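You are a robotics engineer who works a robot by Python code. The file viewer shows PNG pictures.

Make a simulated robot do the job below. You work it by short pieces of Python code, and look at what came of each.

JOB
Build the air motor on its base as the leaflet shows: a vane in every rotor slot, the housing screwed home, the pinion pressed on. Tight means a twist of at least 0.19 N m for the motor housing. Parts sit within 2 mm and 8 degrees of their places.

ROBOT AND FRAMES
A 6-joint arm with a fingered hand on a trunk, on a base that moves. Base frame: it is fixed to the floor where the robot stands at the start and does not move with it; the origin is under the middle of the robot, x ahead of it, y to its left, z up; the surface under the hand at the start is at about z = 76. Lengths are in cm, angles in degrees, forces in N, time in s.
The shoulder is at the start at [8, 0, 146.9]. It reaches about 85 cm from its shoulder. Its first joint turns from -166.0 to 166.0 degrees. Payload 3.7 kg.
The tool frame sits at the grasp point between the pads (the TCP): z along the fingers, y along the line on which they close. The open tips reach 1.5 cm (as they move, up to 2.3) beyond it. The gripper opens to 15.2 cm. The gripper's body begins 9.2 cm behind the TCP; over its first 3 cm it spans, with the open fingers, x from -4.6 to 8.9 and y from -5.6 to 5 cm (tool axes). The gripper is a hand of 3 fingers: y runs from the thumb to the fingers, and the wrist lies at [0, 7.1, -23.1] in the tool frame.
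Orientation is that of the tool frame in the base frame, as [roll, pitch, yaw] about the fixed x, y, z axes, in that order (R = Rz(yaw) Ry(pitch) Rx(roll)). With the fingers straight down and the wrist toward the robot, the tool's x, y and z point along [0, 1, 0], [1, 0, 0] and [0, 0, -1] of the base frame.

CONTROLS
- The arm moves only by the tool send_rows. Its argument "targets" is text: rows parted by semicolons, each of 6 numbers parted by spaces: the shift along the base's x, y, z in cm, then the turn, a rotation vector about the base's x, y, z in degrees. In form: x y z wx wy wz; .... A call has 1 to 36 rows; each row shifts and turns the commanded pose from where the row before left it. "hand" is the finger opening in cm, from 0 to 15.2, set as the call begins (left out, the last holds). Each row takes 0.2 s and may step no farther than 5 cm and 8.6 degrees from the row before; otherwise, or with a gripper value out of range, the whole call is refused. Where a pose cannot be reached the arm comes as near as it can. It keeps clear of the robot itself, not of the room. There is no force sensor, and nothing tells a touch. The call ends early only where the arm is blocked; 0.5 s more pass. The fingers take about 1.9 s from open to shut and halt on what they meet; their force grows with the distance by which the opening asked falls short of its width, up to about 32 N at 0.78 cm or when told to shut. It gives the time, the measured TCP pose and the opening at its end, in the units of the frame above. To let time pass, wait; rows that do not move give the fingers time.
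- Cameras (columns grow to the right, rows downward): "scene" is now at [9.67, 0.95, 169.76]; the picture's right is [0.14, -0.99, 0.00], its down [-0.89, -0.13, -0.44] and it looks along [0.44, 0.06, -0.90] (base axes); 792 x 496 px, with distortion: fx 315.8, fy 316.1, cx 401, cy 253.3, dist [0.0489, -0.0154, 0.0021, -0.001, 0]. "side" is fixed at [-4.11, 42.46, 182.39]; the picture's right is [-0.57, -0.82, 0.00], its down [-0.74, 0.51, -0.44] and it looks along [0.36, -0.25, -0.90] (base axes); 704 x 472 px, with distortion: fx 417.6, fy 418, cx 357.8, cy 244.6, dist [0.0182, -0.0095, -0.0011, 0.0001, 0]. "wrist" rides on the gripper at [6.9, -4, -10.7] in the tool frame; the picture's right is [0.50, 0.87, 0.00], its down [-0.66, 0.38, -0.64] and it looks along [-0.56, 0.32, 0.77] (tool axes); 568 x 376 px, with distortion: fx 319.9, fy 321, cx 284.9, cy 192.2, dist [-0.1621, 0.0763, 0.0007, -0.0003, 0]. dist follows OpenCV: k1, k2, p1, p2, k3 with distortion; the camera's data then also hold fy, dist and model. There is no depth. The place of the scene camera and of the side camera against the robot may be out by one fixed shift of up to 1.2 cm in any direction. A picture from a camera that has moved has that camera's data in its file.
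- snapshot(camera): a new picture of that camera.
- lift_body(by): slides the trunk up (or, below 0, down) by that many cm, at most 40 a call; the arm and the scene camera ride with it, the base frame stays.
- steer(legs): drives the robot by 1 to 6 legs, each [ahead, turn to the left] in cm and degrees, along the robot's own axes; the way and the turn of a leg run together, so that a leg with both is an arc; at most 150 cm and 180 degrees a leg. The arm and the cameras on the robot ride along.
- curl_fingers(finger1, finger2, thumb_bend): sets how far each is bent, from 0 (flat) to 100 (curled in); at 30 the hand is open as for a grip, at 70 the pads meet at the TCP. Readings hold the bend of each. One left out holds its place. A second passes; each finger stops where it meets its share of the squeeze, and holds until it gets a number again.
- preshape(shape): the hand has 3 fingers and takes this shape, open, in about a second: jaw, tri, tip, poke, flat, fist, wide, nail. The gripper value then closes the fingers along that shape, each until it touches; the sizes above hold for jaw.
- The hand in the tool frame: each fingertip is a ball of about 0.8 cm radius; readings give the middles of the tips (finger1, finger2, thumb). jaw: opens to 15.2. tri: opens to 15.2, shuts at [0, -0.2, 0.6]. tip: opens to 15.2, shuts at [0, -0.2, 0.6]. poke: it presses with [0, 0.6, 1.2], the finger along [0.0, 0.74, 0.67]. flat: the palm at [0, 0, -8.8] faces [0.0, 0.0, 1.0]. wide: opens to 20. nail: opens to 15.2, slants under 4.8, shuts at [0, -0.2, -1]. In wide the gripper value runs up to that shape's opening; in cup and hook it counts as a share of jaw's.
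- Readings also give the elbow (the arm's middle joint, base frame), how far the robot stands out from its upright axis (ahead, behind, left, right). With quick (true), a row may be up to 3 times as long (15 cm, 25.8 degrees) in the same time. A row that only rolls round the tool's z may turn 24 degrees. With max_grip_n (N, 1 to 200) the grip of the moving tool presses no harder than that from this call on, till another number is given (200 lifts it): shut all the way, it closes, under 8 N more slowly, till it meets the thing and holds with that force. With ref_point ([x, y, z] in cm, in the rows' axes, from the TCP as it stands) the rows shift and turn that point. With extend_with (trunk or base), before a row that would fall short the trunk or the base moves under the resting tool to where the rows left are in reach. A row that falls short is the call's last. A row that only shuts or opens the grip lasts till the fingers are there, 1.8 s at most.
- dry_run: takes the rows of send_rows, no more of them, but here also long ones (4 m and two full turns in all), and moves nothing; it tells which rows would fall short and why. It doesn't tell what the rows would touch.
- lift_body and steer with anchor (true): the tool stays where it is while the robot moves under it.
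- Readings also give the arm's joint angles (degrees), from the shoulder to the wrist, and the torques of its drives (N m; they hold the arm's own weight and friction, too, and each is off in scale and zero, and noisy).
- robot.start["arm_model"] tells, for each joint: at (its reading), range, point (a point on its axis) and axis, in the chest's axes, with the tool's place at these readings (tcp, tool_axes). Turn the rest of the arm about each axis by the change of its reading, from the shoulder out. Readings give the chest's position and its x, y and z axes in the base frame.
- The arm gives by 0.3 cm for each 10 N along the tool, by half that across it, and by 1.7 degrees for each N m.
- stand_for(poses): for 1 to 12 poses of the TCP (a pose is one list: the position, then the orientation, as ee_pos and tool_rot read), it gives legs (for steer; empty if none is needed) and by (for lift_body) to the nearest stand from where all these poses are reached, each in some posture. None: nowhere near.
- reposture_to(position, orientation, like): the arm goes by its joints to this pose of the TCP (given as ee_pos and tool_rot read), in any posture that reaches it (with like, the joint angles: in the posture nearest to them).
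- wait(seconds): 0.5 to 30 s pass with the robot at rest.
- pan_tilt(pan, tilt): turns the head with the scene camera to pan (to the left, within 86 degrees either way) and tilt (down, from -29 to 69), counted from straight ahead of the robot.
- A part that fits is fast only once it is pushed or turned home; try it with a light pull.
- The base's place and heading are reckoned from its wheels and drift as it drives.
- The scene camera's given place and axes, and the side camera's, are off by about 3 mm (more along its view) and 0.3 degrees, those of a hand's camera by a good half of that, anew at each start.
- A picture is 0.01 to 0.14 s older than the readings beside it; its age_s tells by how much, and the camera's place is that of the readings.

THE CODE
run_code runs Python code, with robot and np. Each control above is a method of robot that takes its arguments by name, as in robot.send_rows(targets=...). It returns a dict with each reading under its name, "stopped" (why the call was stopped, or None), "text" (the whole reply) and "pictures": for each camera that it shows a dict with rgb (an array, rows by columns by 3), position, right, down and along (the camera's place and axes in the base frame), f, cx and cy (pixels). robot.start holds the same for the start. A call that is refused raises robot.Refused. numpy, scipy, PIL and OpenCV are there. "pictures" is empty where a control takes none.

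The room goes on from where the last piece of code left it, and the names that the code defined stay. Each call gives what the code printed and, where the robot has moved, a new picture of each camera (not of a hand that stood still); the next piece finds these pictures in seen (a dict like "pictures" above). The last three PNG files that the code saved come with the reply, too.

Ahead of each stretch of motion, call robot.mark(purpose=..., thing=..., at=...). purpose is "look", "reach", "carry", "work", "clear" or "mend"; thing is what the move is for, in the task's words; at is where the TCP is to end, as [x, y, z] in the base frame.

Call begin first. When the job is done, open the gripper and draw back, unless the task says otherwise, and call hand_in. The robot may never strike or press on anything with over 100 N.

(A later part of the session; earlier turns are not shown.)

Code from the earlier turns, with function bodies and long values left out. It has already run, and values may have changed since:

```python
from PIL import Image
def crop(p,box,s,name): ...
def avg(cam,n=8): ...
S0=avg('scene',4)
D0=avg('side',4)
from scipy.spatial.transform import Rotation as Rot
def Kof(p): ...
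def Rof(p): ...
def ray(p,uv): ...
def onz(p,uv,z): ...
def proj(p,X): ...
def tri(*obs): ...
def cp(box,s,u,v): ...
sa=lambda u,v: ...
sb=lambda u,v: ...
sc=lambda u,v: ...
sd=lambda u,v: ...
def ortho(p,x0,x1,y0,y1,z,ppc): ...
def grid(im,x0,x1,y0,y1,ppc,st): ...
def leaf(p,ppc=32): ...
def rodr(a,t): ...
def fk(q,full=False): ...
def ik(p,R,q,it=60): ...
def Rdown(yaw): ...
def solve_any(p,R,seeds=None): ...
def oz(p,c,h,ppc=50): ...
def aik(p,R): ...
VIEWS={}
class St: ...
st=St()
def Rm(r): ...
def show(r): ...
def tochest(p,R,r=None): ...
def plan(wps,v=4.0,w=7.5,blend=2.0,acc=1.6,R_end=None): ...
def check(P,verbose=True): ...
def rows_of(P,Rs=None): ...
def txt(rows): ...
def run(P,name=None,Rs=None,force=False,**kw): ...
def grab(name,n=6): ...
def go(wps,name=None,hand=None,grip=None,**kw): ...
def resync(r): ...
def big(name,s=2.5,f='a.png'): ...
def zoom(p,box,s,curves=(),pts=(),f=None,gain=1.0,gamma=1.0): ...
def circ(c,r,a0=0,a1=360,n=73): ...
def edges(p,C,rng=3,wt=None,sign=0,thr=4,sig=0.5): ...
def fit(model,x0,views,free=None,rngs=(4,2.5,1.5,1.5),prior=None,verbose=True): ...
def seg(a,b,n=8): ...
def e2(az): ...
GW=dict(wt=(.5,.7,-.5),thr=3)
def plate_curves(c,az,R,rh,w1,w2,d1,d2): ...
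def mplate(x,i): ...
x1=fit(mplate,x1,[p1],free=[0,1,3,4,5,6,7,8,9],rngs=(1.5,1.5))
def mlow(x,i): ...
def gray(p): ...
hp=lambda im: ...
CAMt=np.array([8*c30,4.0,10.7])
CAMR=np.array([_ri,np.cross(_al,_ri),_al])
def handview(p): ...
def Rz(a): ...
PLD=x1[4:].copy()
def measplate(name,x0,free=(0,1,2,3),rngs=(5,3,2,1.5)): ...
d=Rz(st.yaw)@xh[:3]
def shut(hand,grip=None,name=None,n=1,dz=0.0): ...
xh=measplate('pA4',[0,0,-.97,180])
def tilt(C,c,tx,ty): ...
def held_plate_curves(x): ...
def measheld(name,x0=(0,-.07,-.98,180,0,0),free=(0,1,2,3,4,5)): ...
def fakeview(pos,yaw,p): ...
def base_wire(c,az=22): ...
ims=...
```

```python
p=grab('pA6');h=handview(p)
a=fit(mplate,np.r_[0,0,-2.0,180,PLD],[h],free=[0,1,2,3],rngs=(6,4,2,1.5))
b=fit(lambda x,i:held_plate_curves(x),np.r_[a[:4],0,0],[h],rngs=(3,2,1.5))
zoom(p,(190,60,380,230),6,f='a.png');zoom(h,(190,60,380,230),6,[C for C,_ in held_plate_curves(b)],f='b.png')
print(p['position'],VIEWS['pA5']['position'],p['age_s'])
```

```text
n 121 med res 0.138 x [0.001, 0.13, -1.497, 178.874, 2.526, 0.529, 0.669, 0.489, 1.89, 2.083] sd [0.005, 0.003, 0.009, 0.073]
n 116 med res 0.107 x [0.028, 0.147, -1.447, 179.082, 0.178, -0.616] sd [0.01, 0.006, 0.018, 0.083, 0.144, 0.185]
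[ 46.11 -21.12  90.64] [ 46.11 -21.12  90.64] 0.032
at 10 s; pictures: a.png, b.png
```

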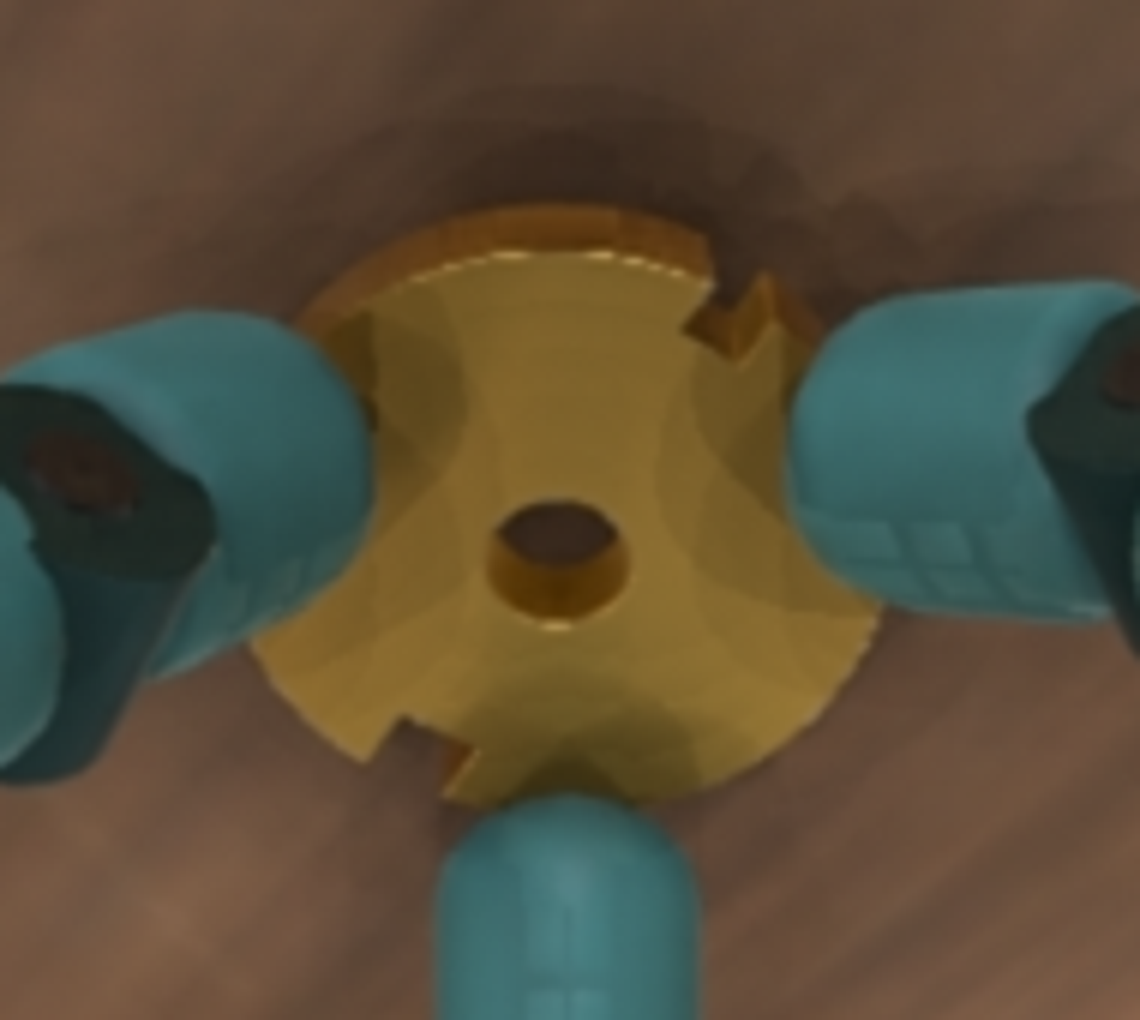

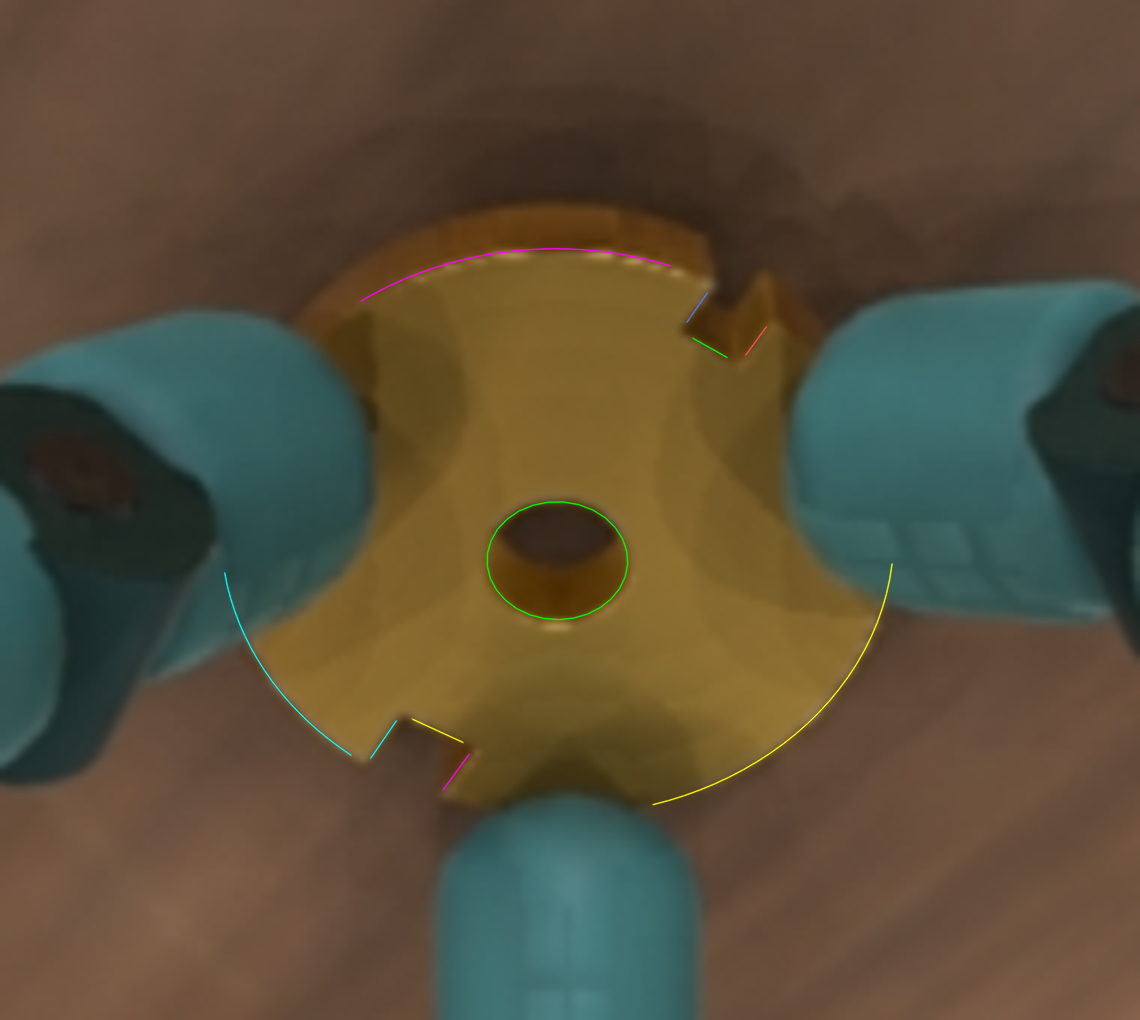

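```python
robot.mark(purpose='mend',thing='first end plate',at=[53.26,-24.94,78.5])
r=run(np.array([[st.p[0],st.p[1],78.9,st.yaw],[st.p[0],st.p[1],78.55,st.yaw]]),'pA7')
big('pA7')
```

```text
rows 2 min margin 23.4 at 0 end q [ 22.27   7.56   0.    63.51 -35.44 -90.8  -58.55]
t 11.2 stop None ee [53.18, -24.95, 78.54] [179.9, -0.1, 121.1] w 4.11 | cmd [ 53.26 -24.94  78.55] 121.1
  q [22.5, 7.6, 0.0, 63.1, -35.3, -90.3, -58.6] tq [-0.21, 6.34, -0.4, 2.42, -0.57, -0.4, -0.03] tips [[2.31, 1.3, 0.55], [-2.2, 1.3, 0.53], [0.05, -2.33, 0.42]] bend [61.0, 61.0, 60.0] chest [25.06, -2.43, 146.8] [24.69, -2.34, -10.8]
at 11 s; pictures: scene, wrist, side, a.png
```

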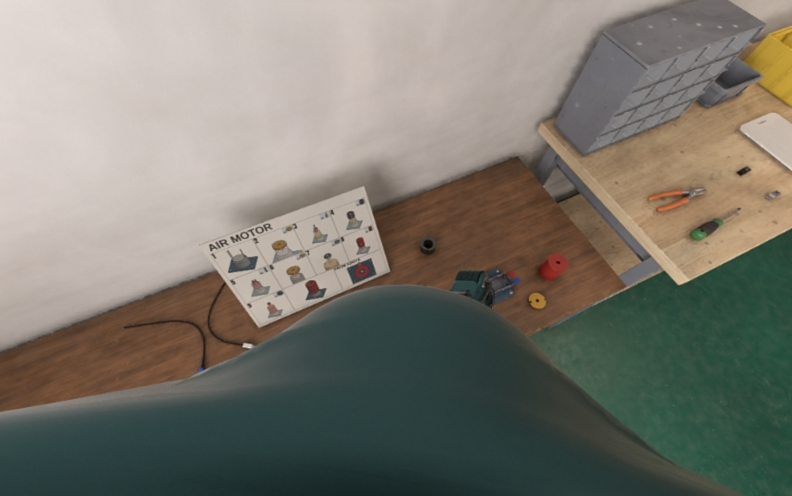

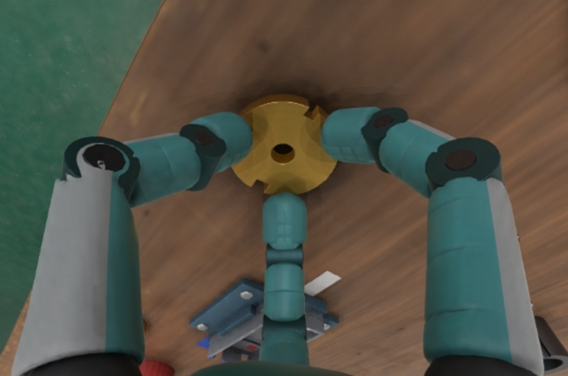

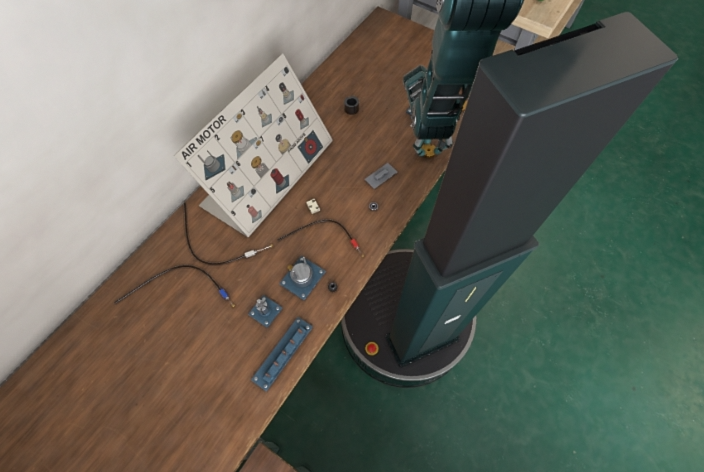

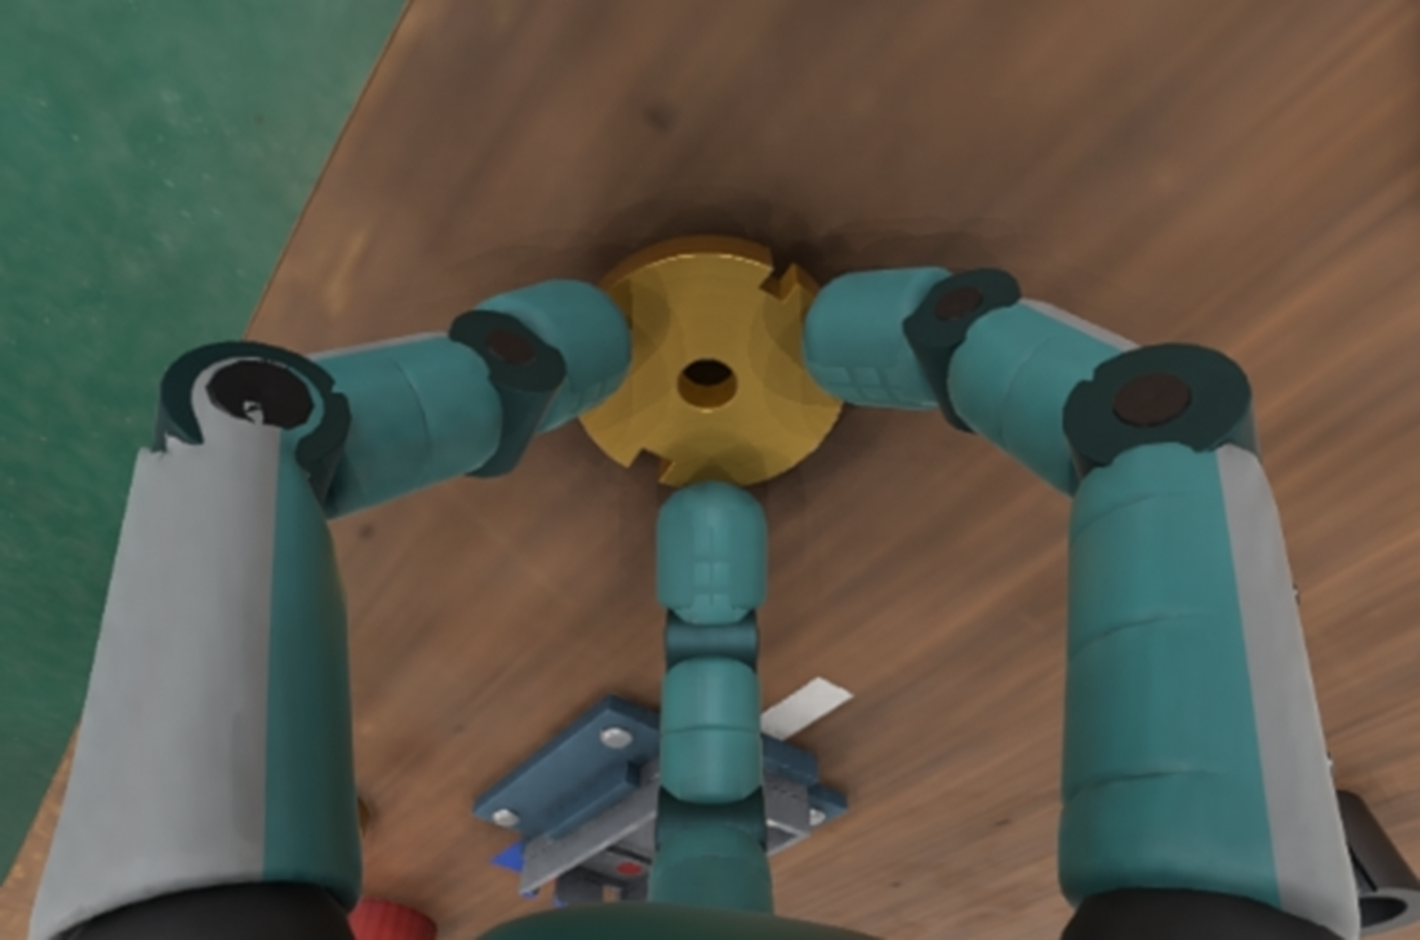

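```python
def hp_curves(x,arcs=((14,58,20),(135,168,14),(232,285,22))):
    c=np.array(x[:3]);az=x[3];R=PLD[0]
    cs=plate_curves(c,az,*PLD)[2:]+[circ(c,R,a,b,n) for a,b,n in arcs]
    return [(tilt(C,c,x[4],x[5]),GW) for C in cs]
for n in ['pA5','pA7']:
    h=handview(VIEWS[n]);b=fit(lambda x,i:hp_curves(x),[0.02,.14,-1.46,179,0,0],[h],rngs=(2,1.5,1.5));b=fit(lambda x,i:hp_curves(x),[0.02,.14,-1.46,179,0,0],[h],free=(0,1,2,3),rngs=(2,1.5,1.5))
print(st.r['text'])
d=np.abs(VIEWS['pA5']['rgb'].astype(int)-VIEWS['pA7']['rgb']).astype(np.uint8)
zoom(dict(rgb=d),(190,60,380,230),6,f='a.png',gain=5)
crop(avg('side',3),(395,110,465,180),12,'b.png')
```

```text
n 120 med res 0.099 x [0.023, 0.144, -1.456, 179.045, 0.124, -0.526] sd [0.01, 0.006, 0.017, 0.079, 0.125, 0.179]
n 120 med res 0.118 x [-0.0, 0.13, -1.499, 178.869, 0.0, 0.0] sd [0.005, 0.003, 0.008, 0.064]
n 120 med res 0.100 x [0.028, 0.145, -1.45, 179.056, -0.057, -0.463] sd [0.009, 0.006, 0.017, 0.084, 0.121, 0.178]
n 120 med res 0.108 x [0.012, 0.133, -1.481, 178.87, 0.0, 0.0] sd [0.004, 0.002, 0.006, 0.068]
clock: 11.2
ee_pos: [53.18, -24.95, 78.54]
tool_rot: [179.9, -0.1, 121.1]
gripper_width: 4.11
shape: jaw
bend: [61.0, 61.0, 60.0]
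fingertips: [[2.31, 1.3, 0.55], [-2.2, 1.3, 0.53], [0.05, -2.33, 0.42]]
joint angles: [22.5, 7.6, 0.0, 63.1, -35.3, -90.3, -58.6]
joint torques: [-0.21, 6.34, -0.4, 2.42, -0.57, -0.4, -0.03]
elbow: [39.38, -8.17, 113.71]
joints allow a turn about the tool's z of: [250.0, -100.0]
trunk travel left (down, up): [-83.0, 1.0]
robot x, y, heading: [24.69, -2.34, -10.8]
stands out: [42.5, 26.8, 30.4, 30.4]
chest position: [25.06, -2.43, 146.8]
chest axes: [[0.9816, -0.1911, -0.0002], [0.1911, 0.9816, 0.0001], [0.0002, -0.0002, 1.0]]
head pan, tilt: [8.1, 63.9]
side diff 0.8012938575372368
at 11 s; pictures: a.png, b.png
```

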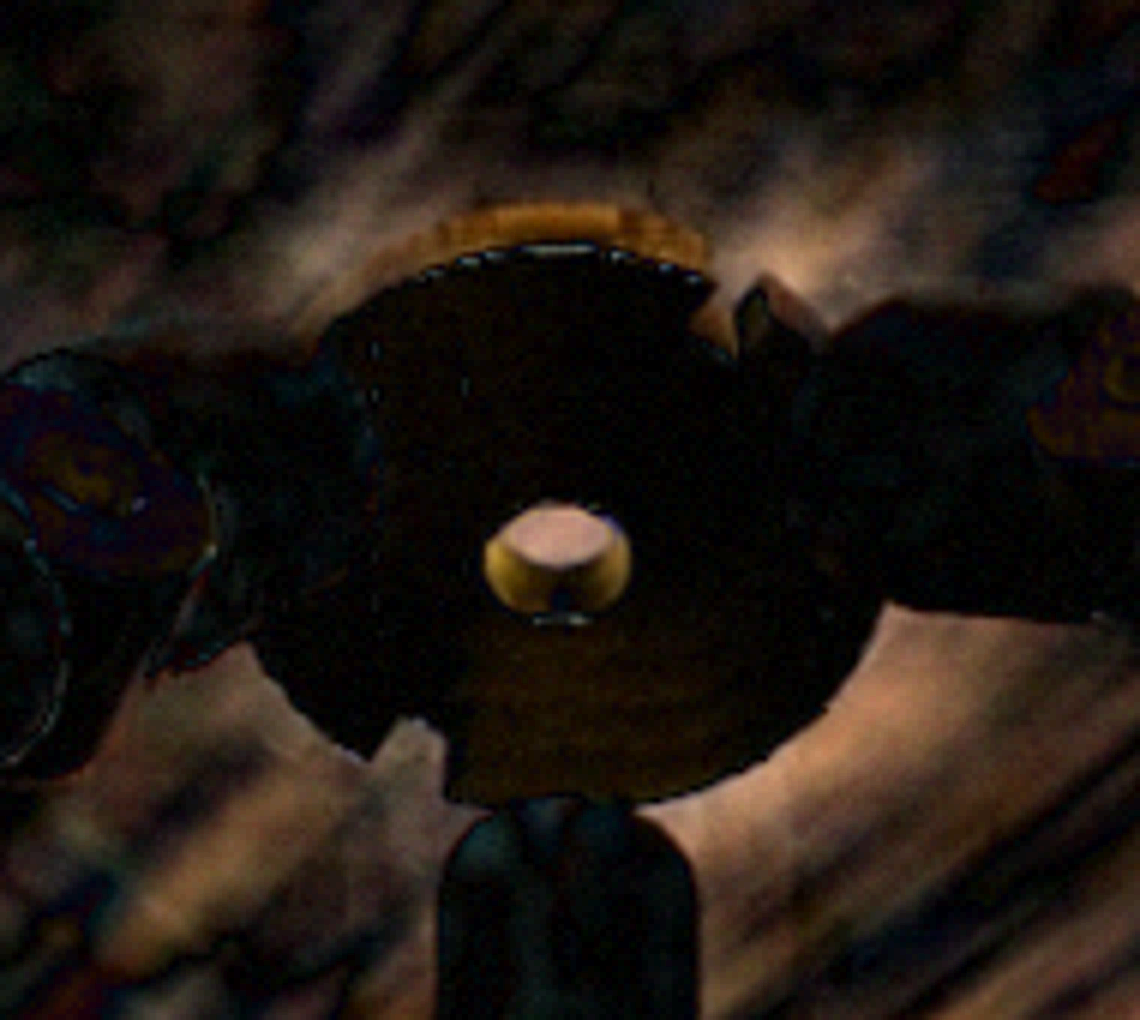

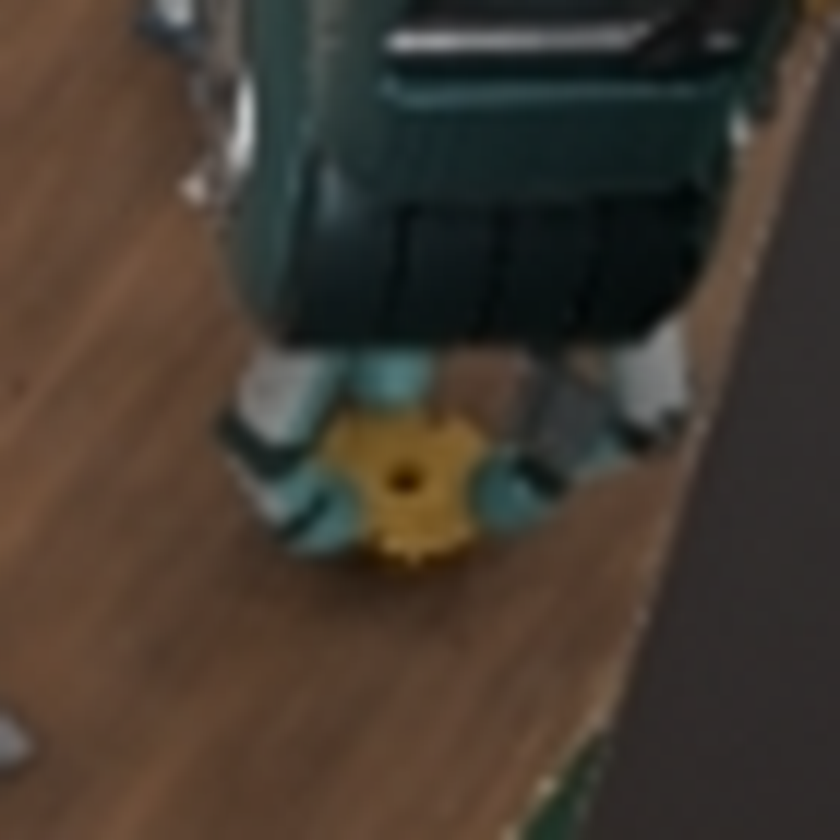

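```python
SHW=lambda: np.array(st.r['chest position'])+np.array(st.r['chest axes'])[0]*8
def arc_path(p1,yaw1,zs,n=8,bulge=0):
    """swing about the first joint; zs: function t-> z"""
    s=SHW();a=st.p[:2]-s[:2];b=np.array(p1[:2])-s[:2];a0,a1=np.arctan2(a[1],a[0]),np.arctan2(b[1],b[0]);r0,r1=np.linalg.norm(a),np.linalg.norm(b)
    out=[]
    for t in np.linspace(0,1,n+1)[1:]:
        an=a0+(a1-a0)*t;rr=r0+(r1-r0)*t+bulge*np.sin(np.pi*t);out.append((s[0]+rr*np.cos(an),s[1]+rr*np.sin(an),zs(t),st.yaw+(yaw1-st.yaw)*t))
    return out
print(SHW())
cands=[((47,21,89),262),((48,20,88),270),((46,23,90),255),((44,25,90),245),((49,19,88),250),((39,30.1,95),292)]
ims=[zoom(fakeview(pos,yw,VIEWS['pA7']),(0,0,568,376),1.1,base_wire((39,30.1))) for pos,yw in cands]
for pos,yw in cands: print(aik(*tochest(np.array(pos),Rdown(yw))))
Image.fromarray(np.vstack([np.hstack(ims[:2]),np.hstack(ims[2:4]),np.hstack(ims[4:])])).save('a.png')
```

```text
[ 32.91  -3.96 146.8 ]
(array([-85.71,  -5.05,   0.  , 101.7 , -39.63, -90.45, -99.87]), np.float64(24.55292623381966))
(array([ -82.49,   -7.7 ,    0.  ,  102.15,  -38.03,  -81.72, -107.21]), np.float64(33.28005117967007))
(array([-88.73,  -0.75,   0.  ,  99.28, -40.47, -98.28, -93.46]), np.float64(16.721546003861263))
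(array([ -92.67,    4.  ,    0.  ,   93.72,  -40.  , -106.6 ,  -82.15]), np.float64(8.398650047308081))
(array([-80.58,  -4.68,   0.  ,  99.15, -40.09, -93.16, -93.23]), np.float64(21.843050378589908))
(array([-101.85,    3.37,    0.  ,  105.41,  -36.86,  -91.55, -117.98]), np.float64(23.445702613927125))
at 11 s; pictures: a.png
```

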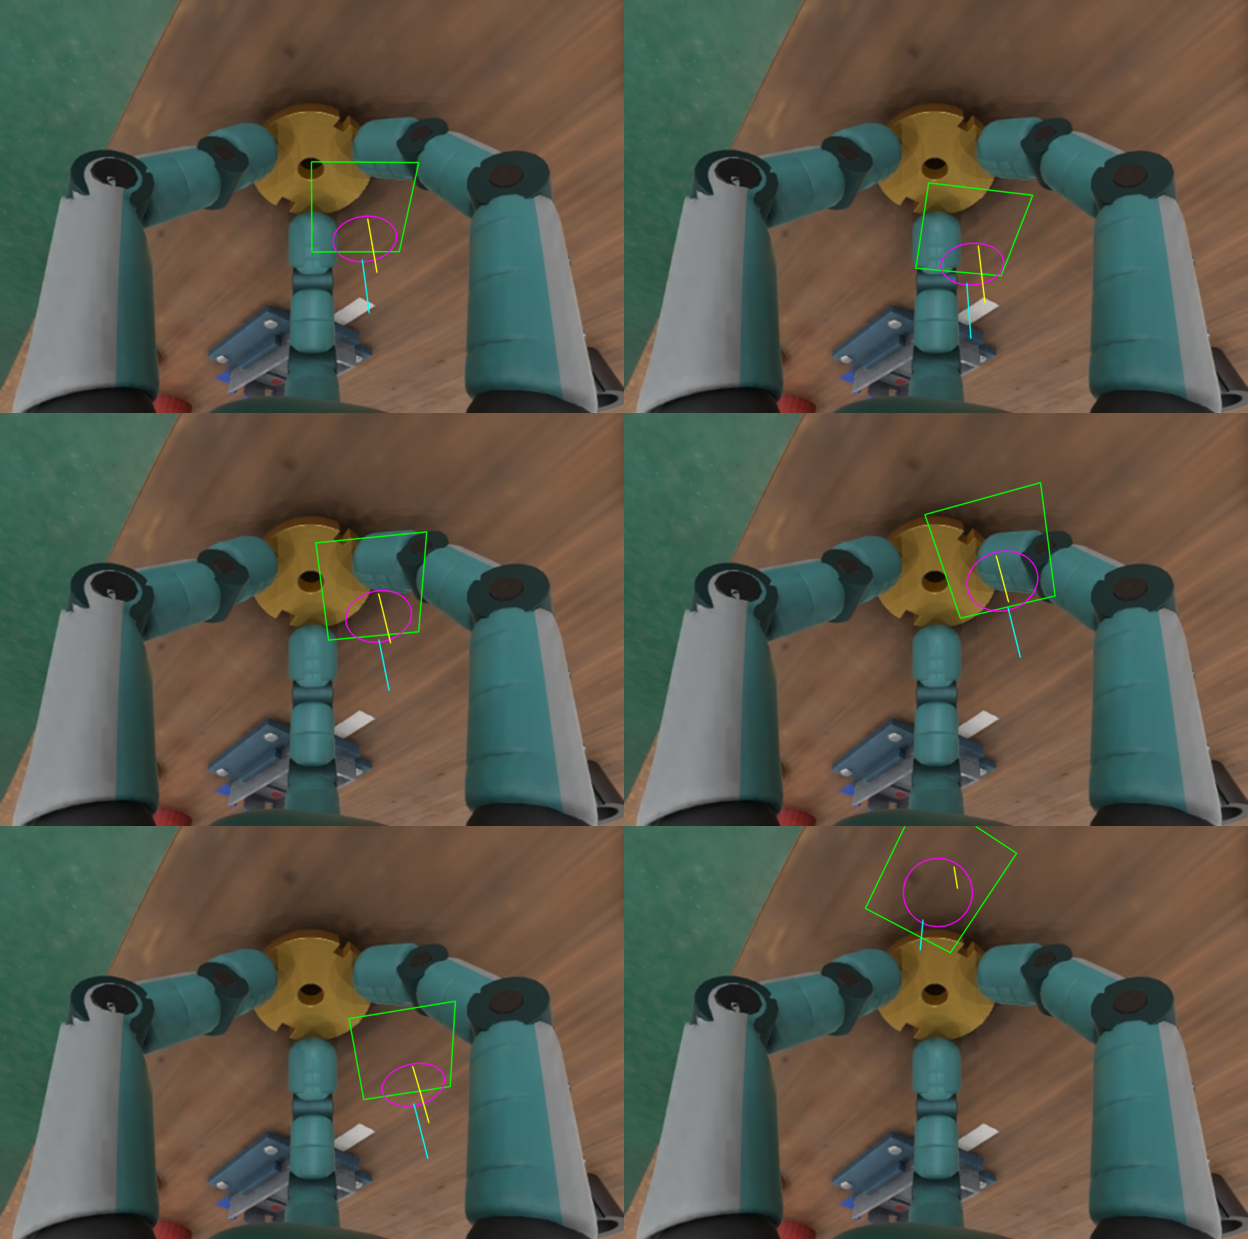

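```python
robot.mark(purpose='carry',thing='first end plate',at=[39.0,30.1,82.2])
wp=[(st.p[0],st.p[1],81.5,st.yaw)]+arc_path((49,19),252,lambda t:82.3+5.7*t*t,n=6,bulge=-3)
P=plan(wp,v=3.2,w=7.5,acc=.9,blend=3)
r=run(P,'b0');big('b0')
b=fit(lambda x,i:hp_curves(x),[0.02,.14,-1.46,179,0,0],[handview(VIEWS['b0'])],free=(0,1,2,3),rngs=(2,1.5,1.5))
```

```text
rows 22 min margin 17.7 at 3 end q [-80.57  -5.09   0.    99.57 -40.   -91.87 -94.77]
t 16.0 stop None ee [48.93, 19.04, 87.98] [179.5, 0.0, -108.2] w 4.11 | cmd [49. 19. 88.] 252.0
  q [-80.3, -5.1, 0.0, 99.5, -39.5, -91.8, -94.8] tq [0.05, 3.83, -0.47, 3.23, -0.59, 0.23, -0.05] tips [[2.31, 1.3, 0.55], [-2.14, 1.35, 0.34], [0.05, -2.33, 0.42]] bend [61.0, 62.0, 60.0] chest [25.05, -2.37, 146.8] [24.69, -2.34, -10.8]
n 105 med res 0.297 x [-0.016, 0.124, -1.472, 178.624, 0.0, 0.0] sd [0.017, 0.013, 0.035, 0.216]
at 16 s; pictures: scene, wrist, side, a.png
```

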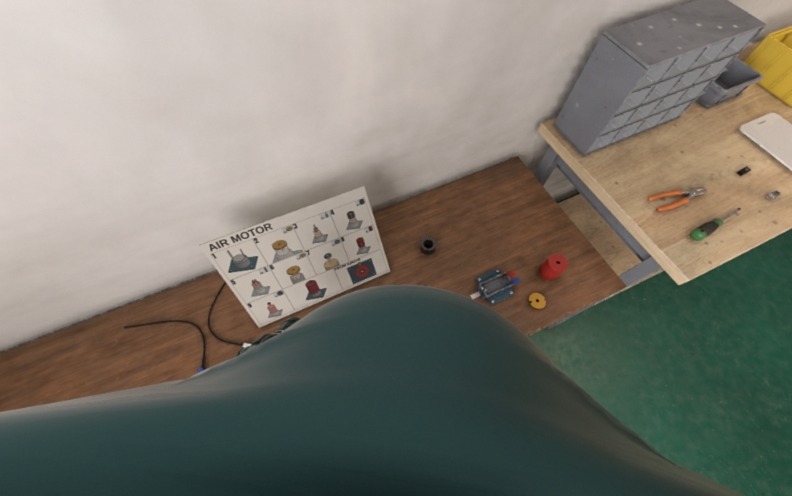

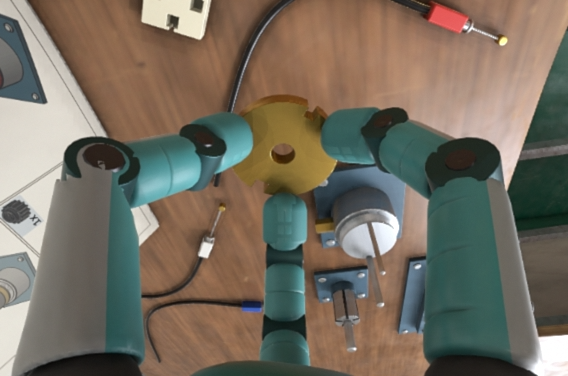

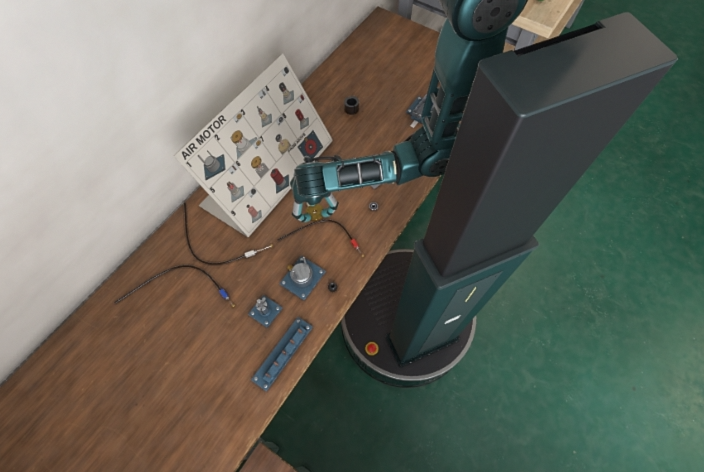

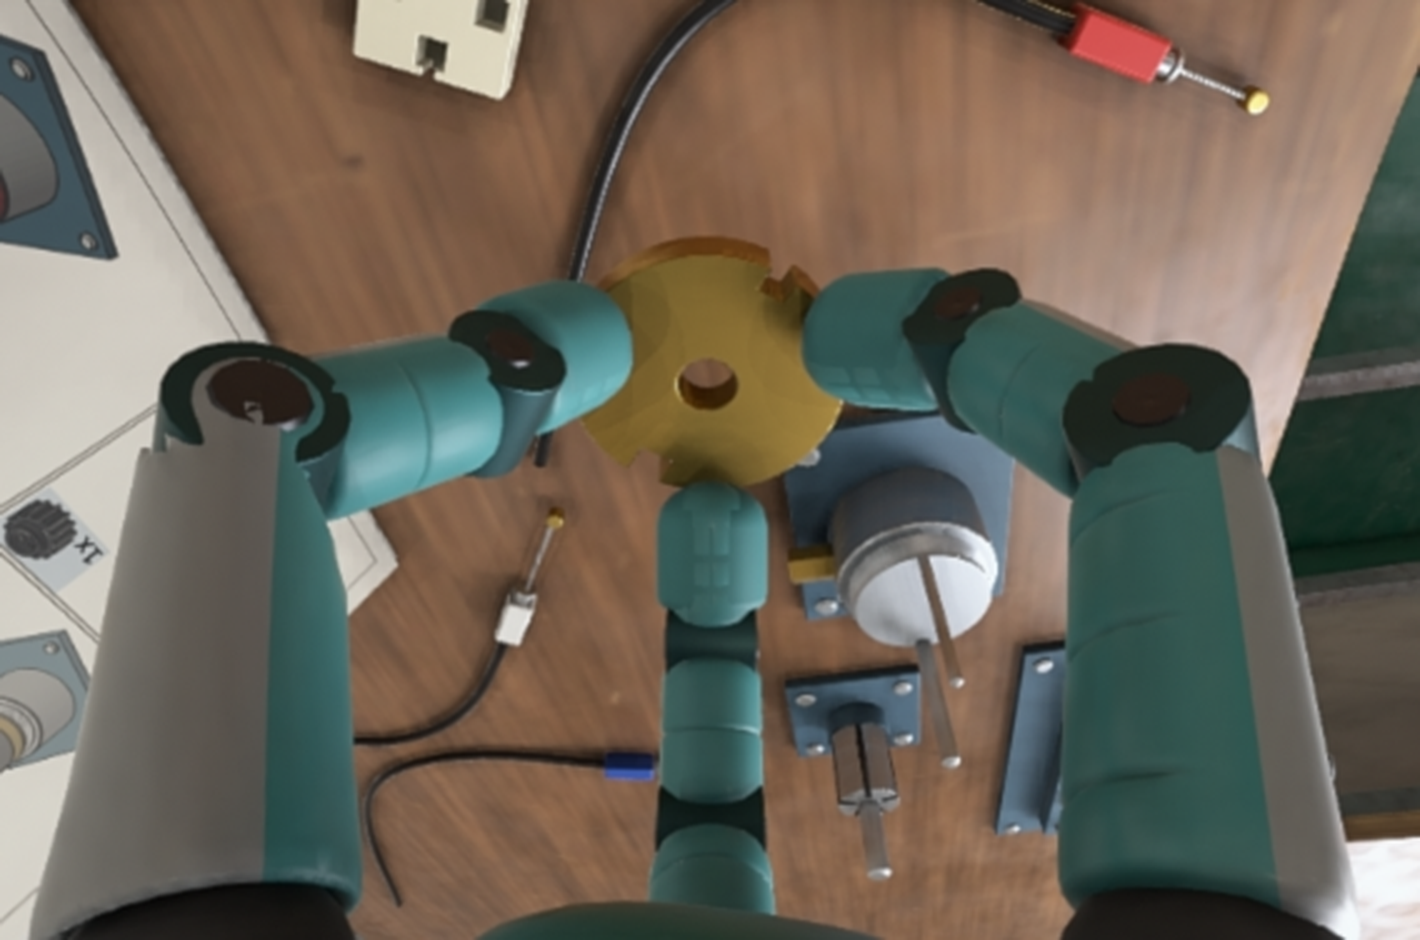

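```python
p=VIEWS['b0']
zoom(p,(305,155,415,320),7,f='a.png');zoom(p,(305,255,385,360),11,f='b.png')
cb=lambda u,v:cp((0,0),2.5,u,v)
for n,uv,a,b in [('thick top',cb(951,762),sd(380,248),sc(660,357)),('thin top',cb(958,683),sd(442,168),sc(773,332)),('scr far-left',cb(826,606),sd(321,316),sc(661,371)),('rot nl',cb(903,739),sd(219,557),sc(409,497)),('rot nr',cb(903,688),sd(287,470),sc(518,473)),('rack fr',cb(1044,665),sd(411,546),sc(538,616)),('rotor top',cb(880,873),sd(172,425),sc(393,373))]:
    X,_=tri((D0,a),(S0,b));print(n,X,onz(p,uv,X[2]+.1)-X)
```

```text
thick top [38.37 32.95 85.36] [-0.04 -0.93  0.1 ]
thin top [40.22 28.86 84.96] [-0.63 -0.4   0.1 ]
scr far-left [40.69 35.97 76.84] [ 0.09 -1.25  0.1 ]
rot nl [33.63 45.11 76.7 ] [ 0.12 -1.12  0.1 ]
rot nr [35.28 40.78 76.83] [ 0.18 -1.15  0.1 ]
rack fr [29.35 38.05 76.71] [ 0.05 -1.06  0.1 ]
rotor top [36.67 43.81 84.48] [ 0.1  -1.37  0.1 ]
at 16 s; pictures: a.png, b.png
```

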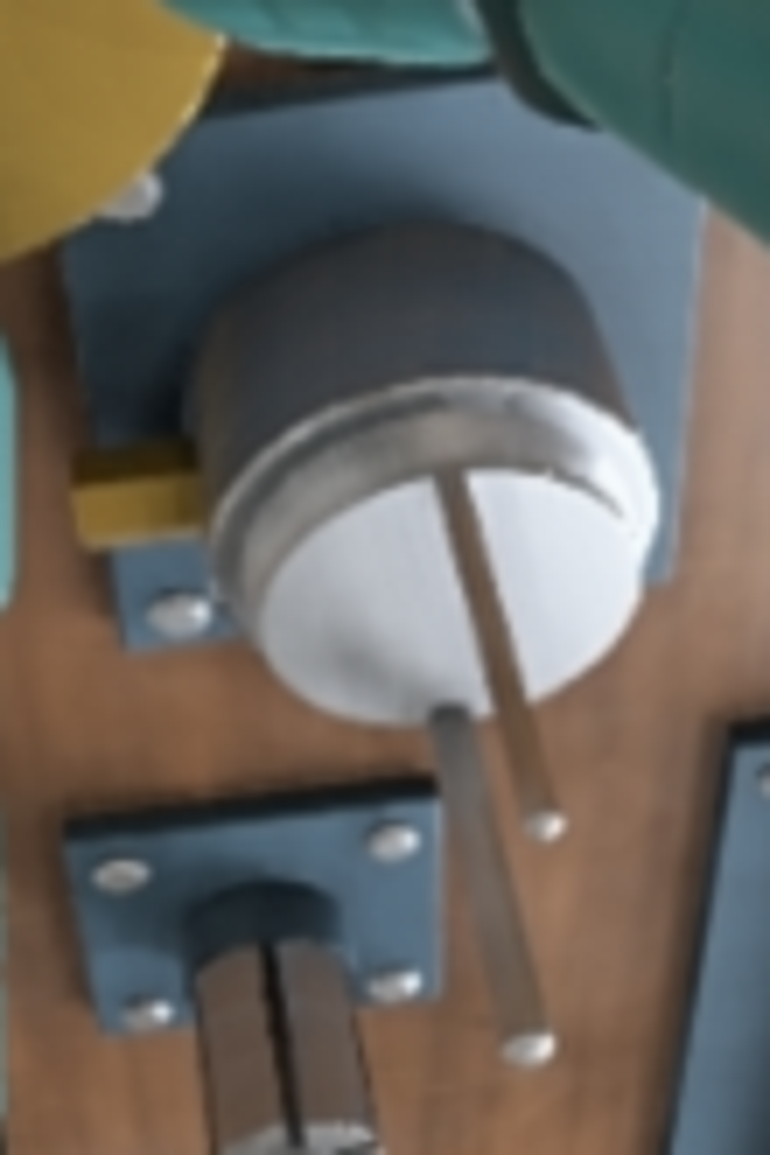

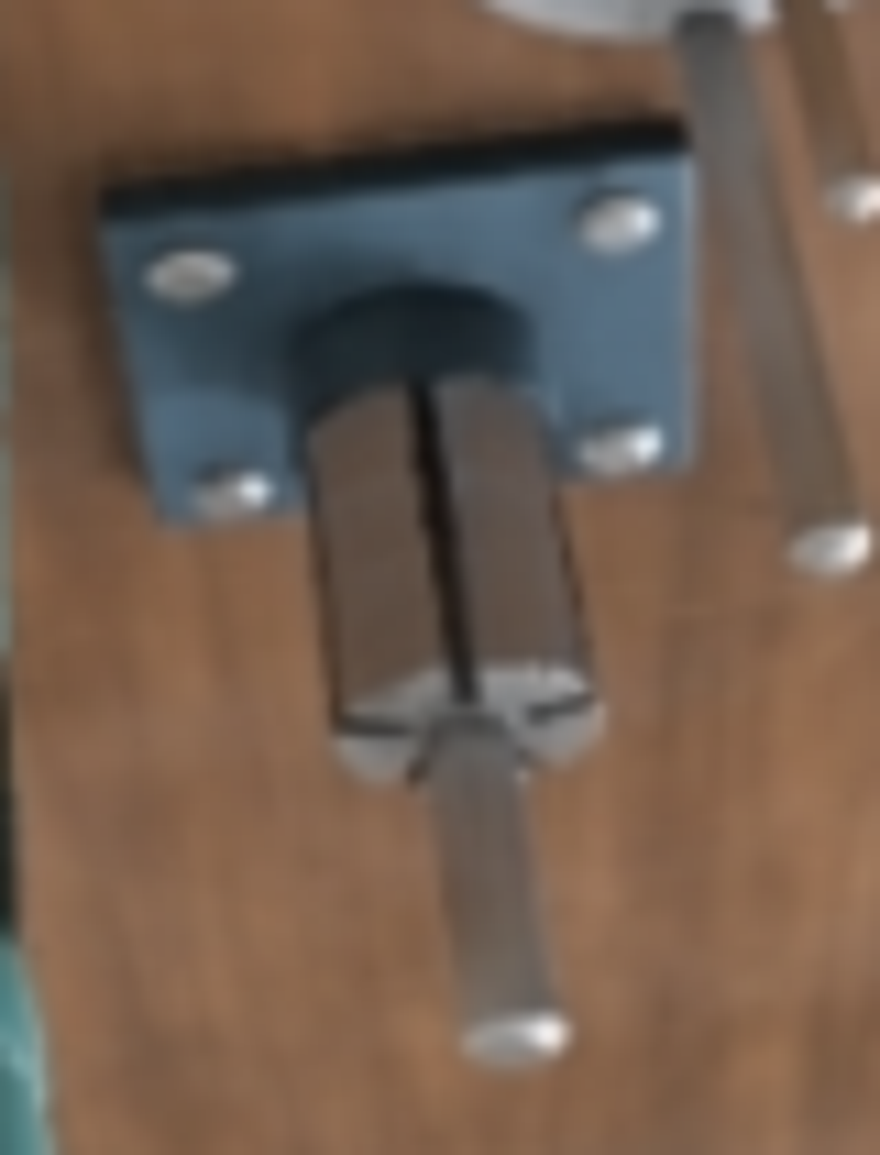

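```python
r=go([(43.5,25.5,91,275),(39.5,29.7,91.5,293)],'b1',v=3,acc=.9,blend=4);big('b1')
zoom(VIEWS['b1'],(190,0,380,150),7,f='b.png')
```

```text
rows 9 min margin 23.1 at 0 end q [-100.84    1.67    0.     99.79  -36.42  -84.51 -115.16]
t 18.3 stop None ee [39.29, 29.67, 91.48] [-180.0, 0.1, -67.0] w 4.11 | cmd [39.5 29.7 91.5] 293.0
  q [-100.9, 1.6, 0.0, 99.5, -36.4, -84.1, -114.9] tq [-0.38, 5.83, -0.45, 3.38, -0.73, 0.32, -0.01] tips [[2.31, 1.3, 0.55], [-2.14, 1.35, 0.34], [0.05, -2.33, 0.42]] bend [61.0, 62.0, 60.0] chest [25.05, -2.38, 146.8] [24.69, -2.34, -10.8]
at 18 s; pictures: scene, wrist, side, a.png, b.png
```

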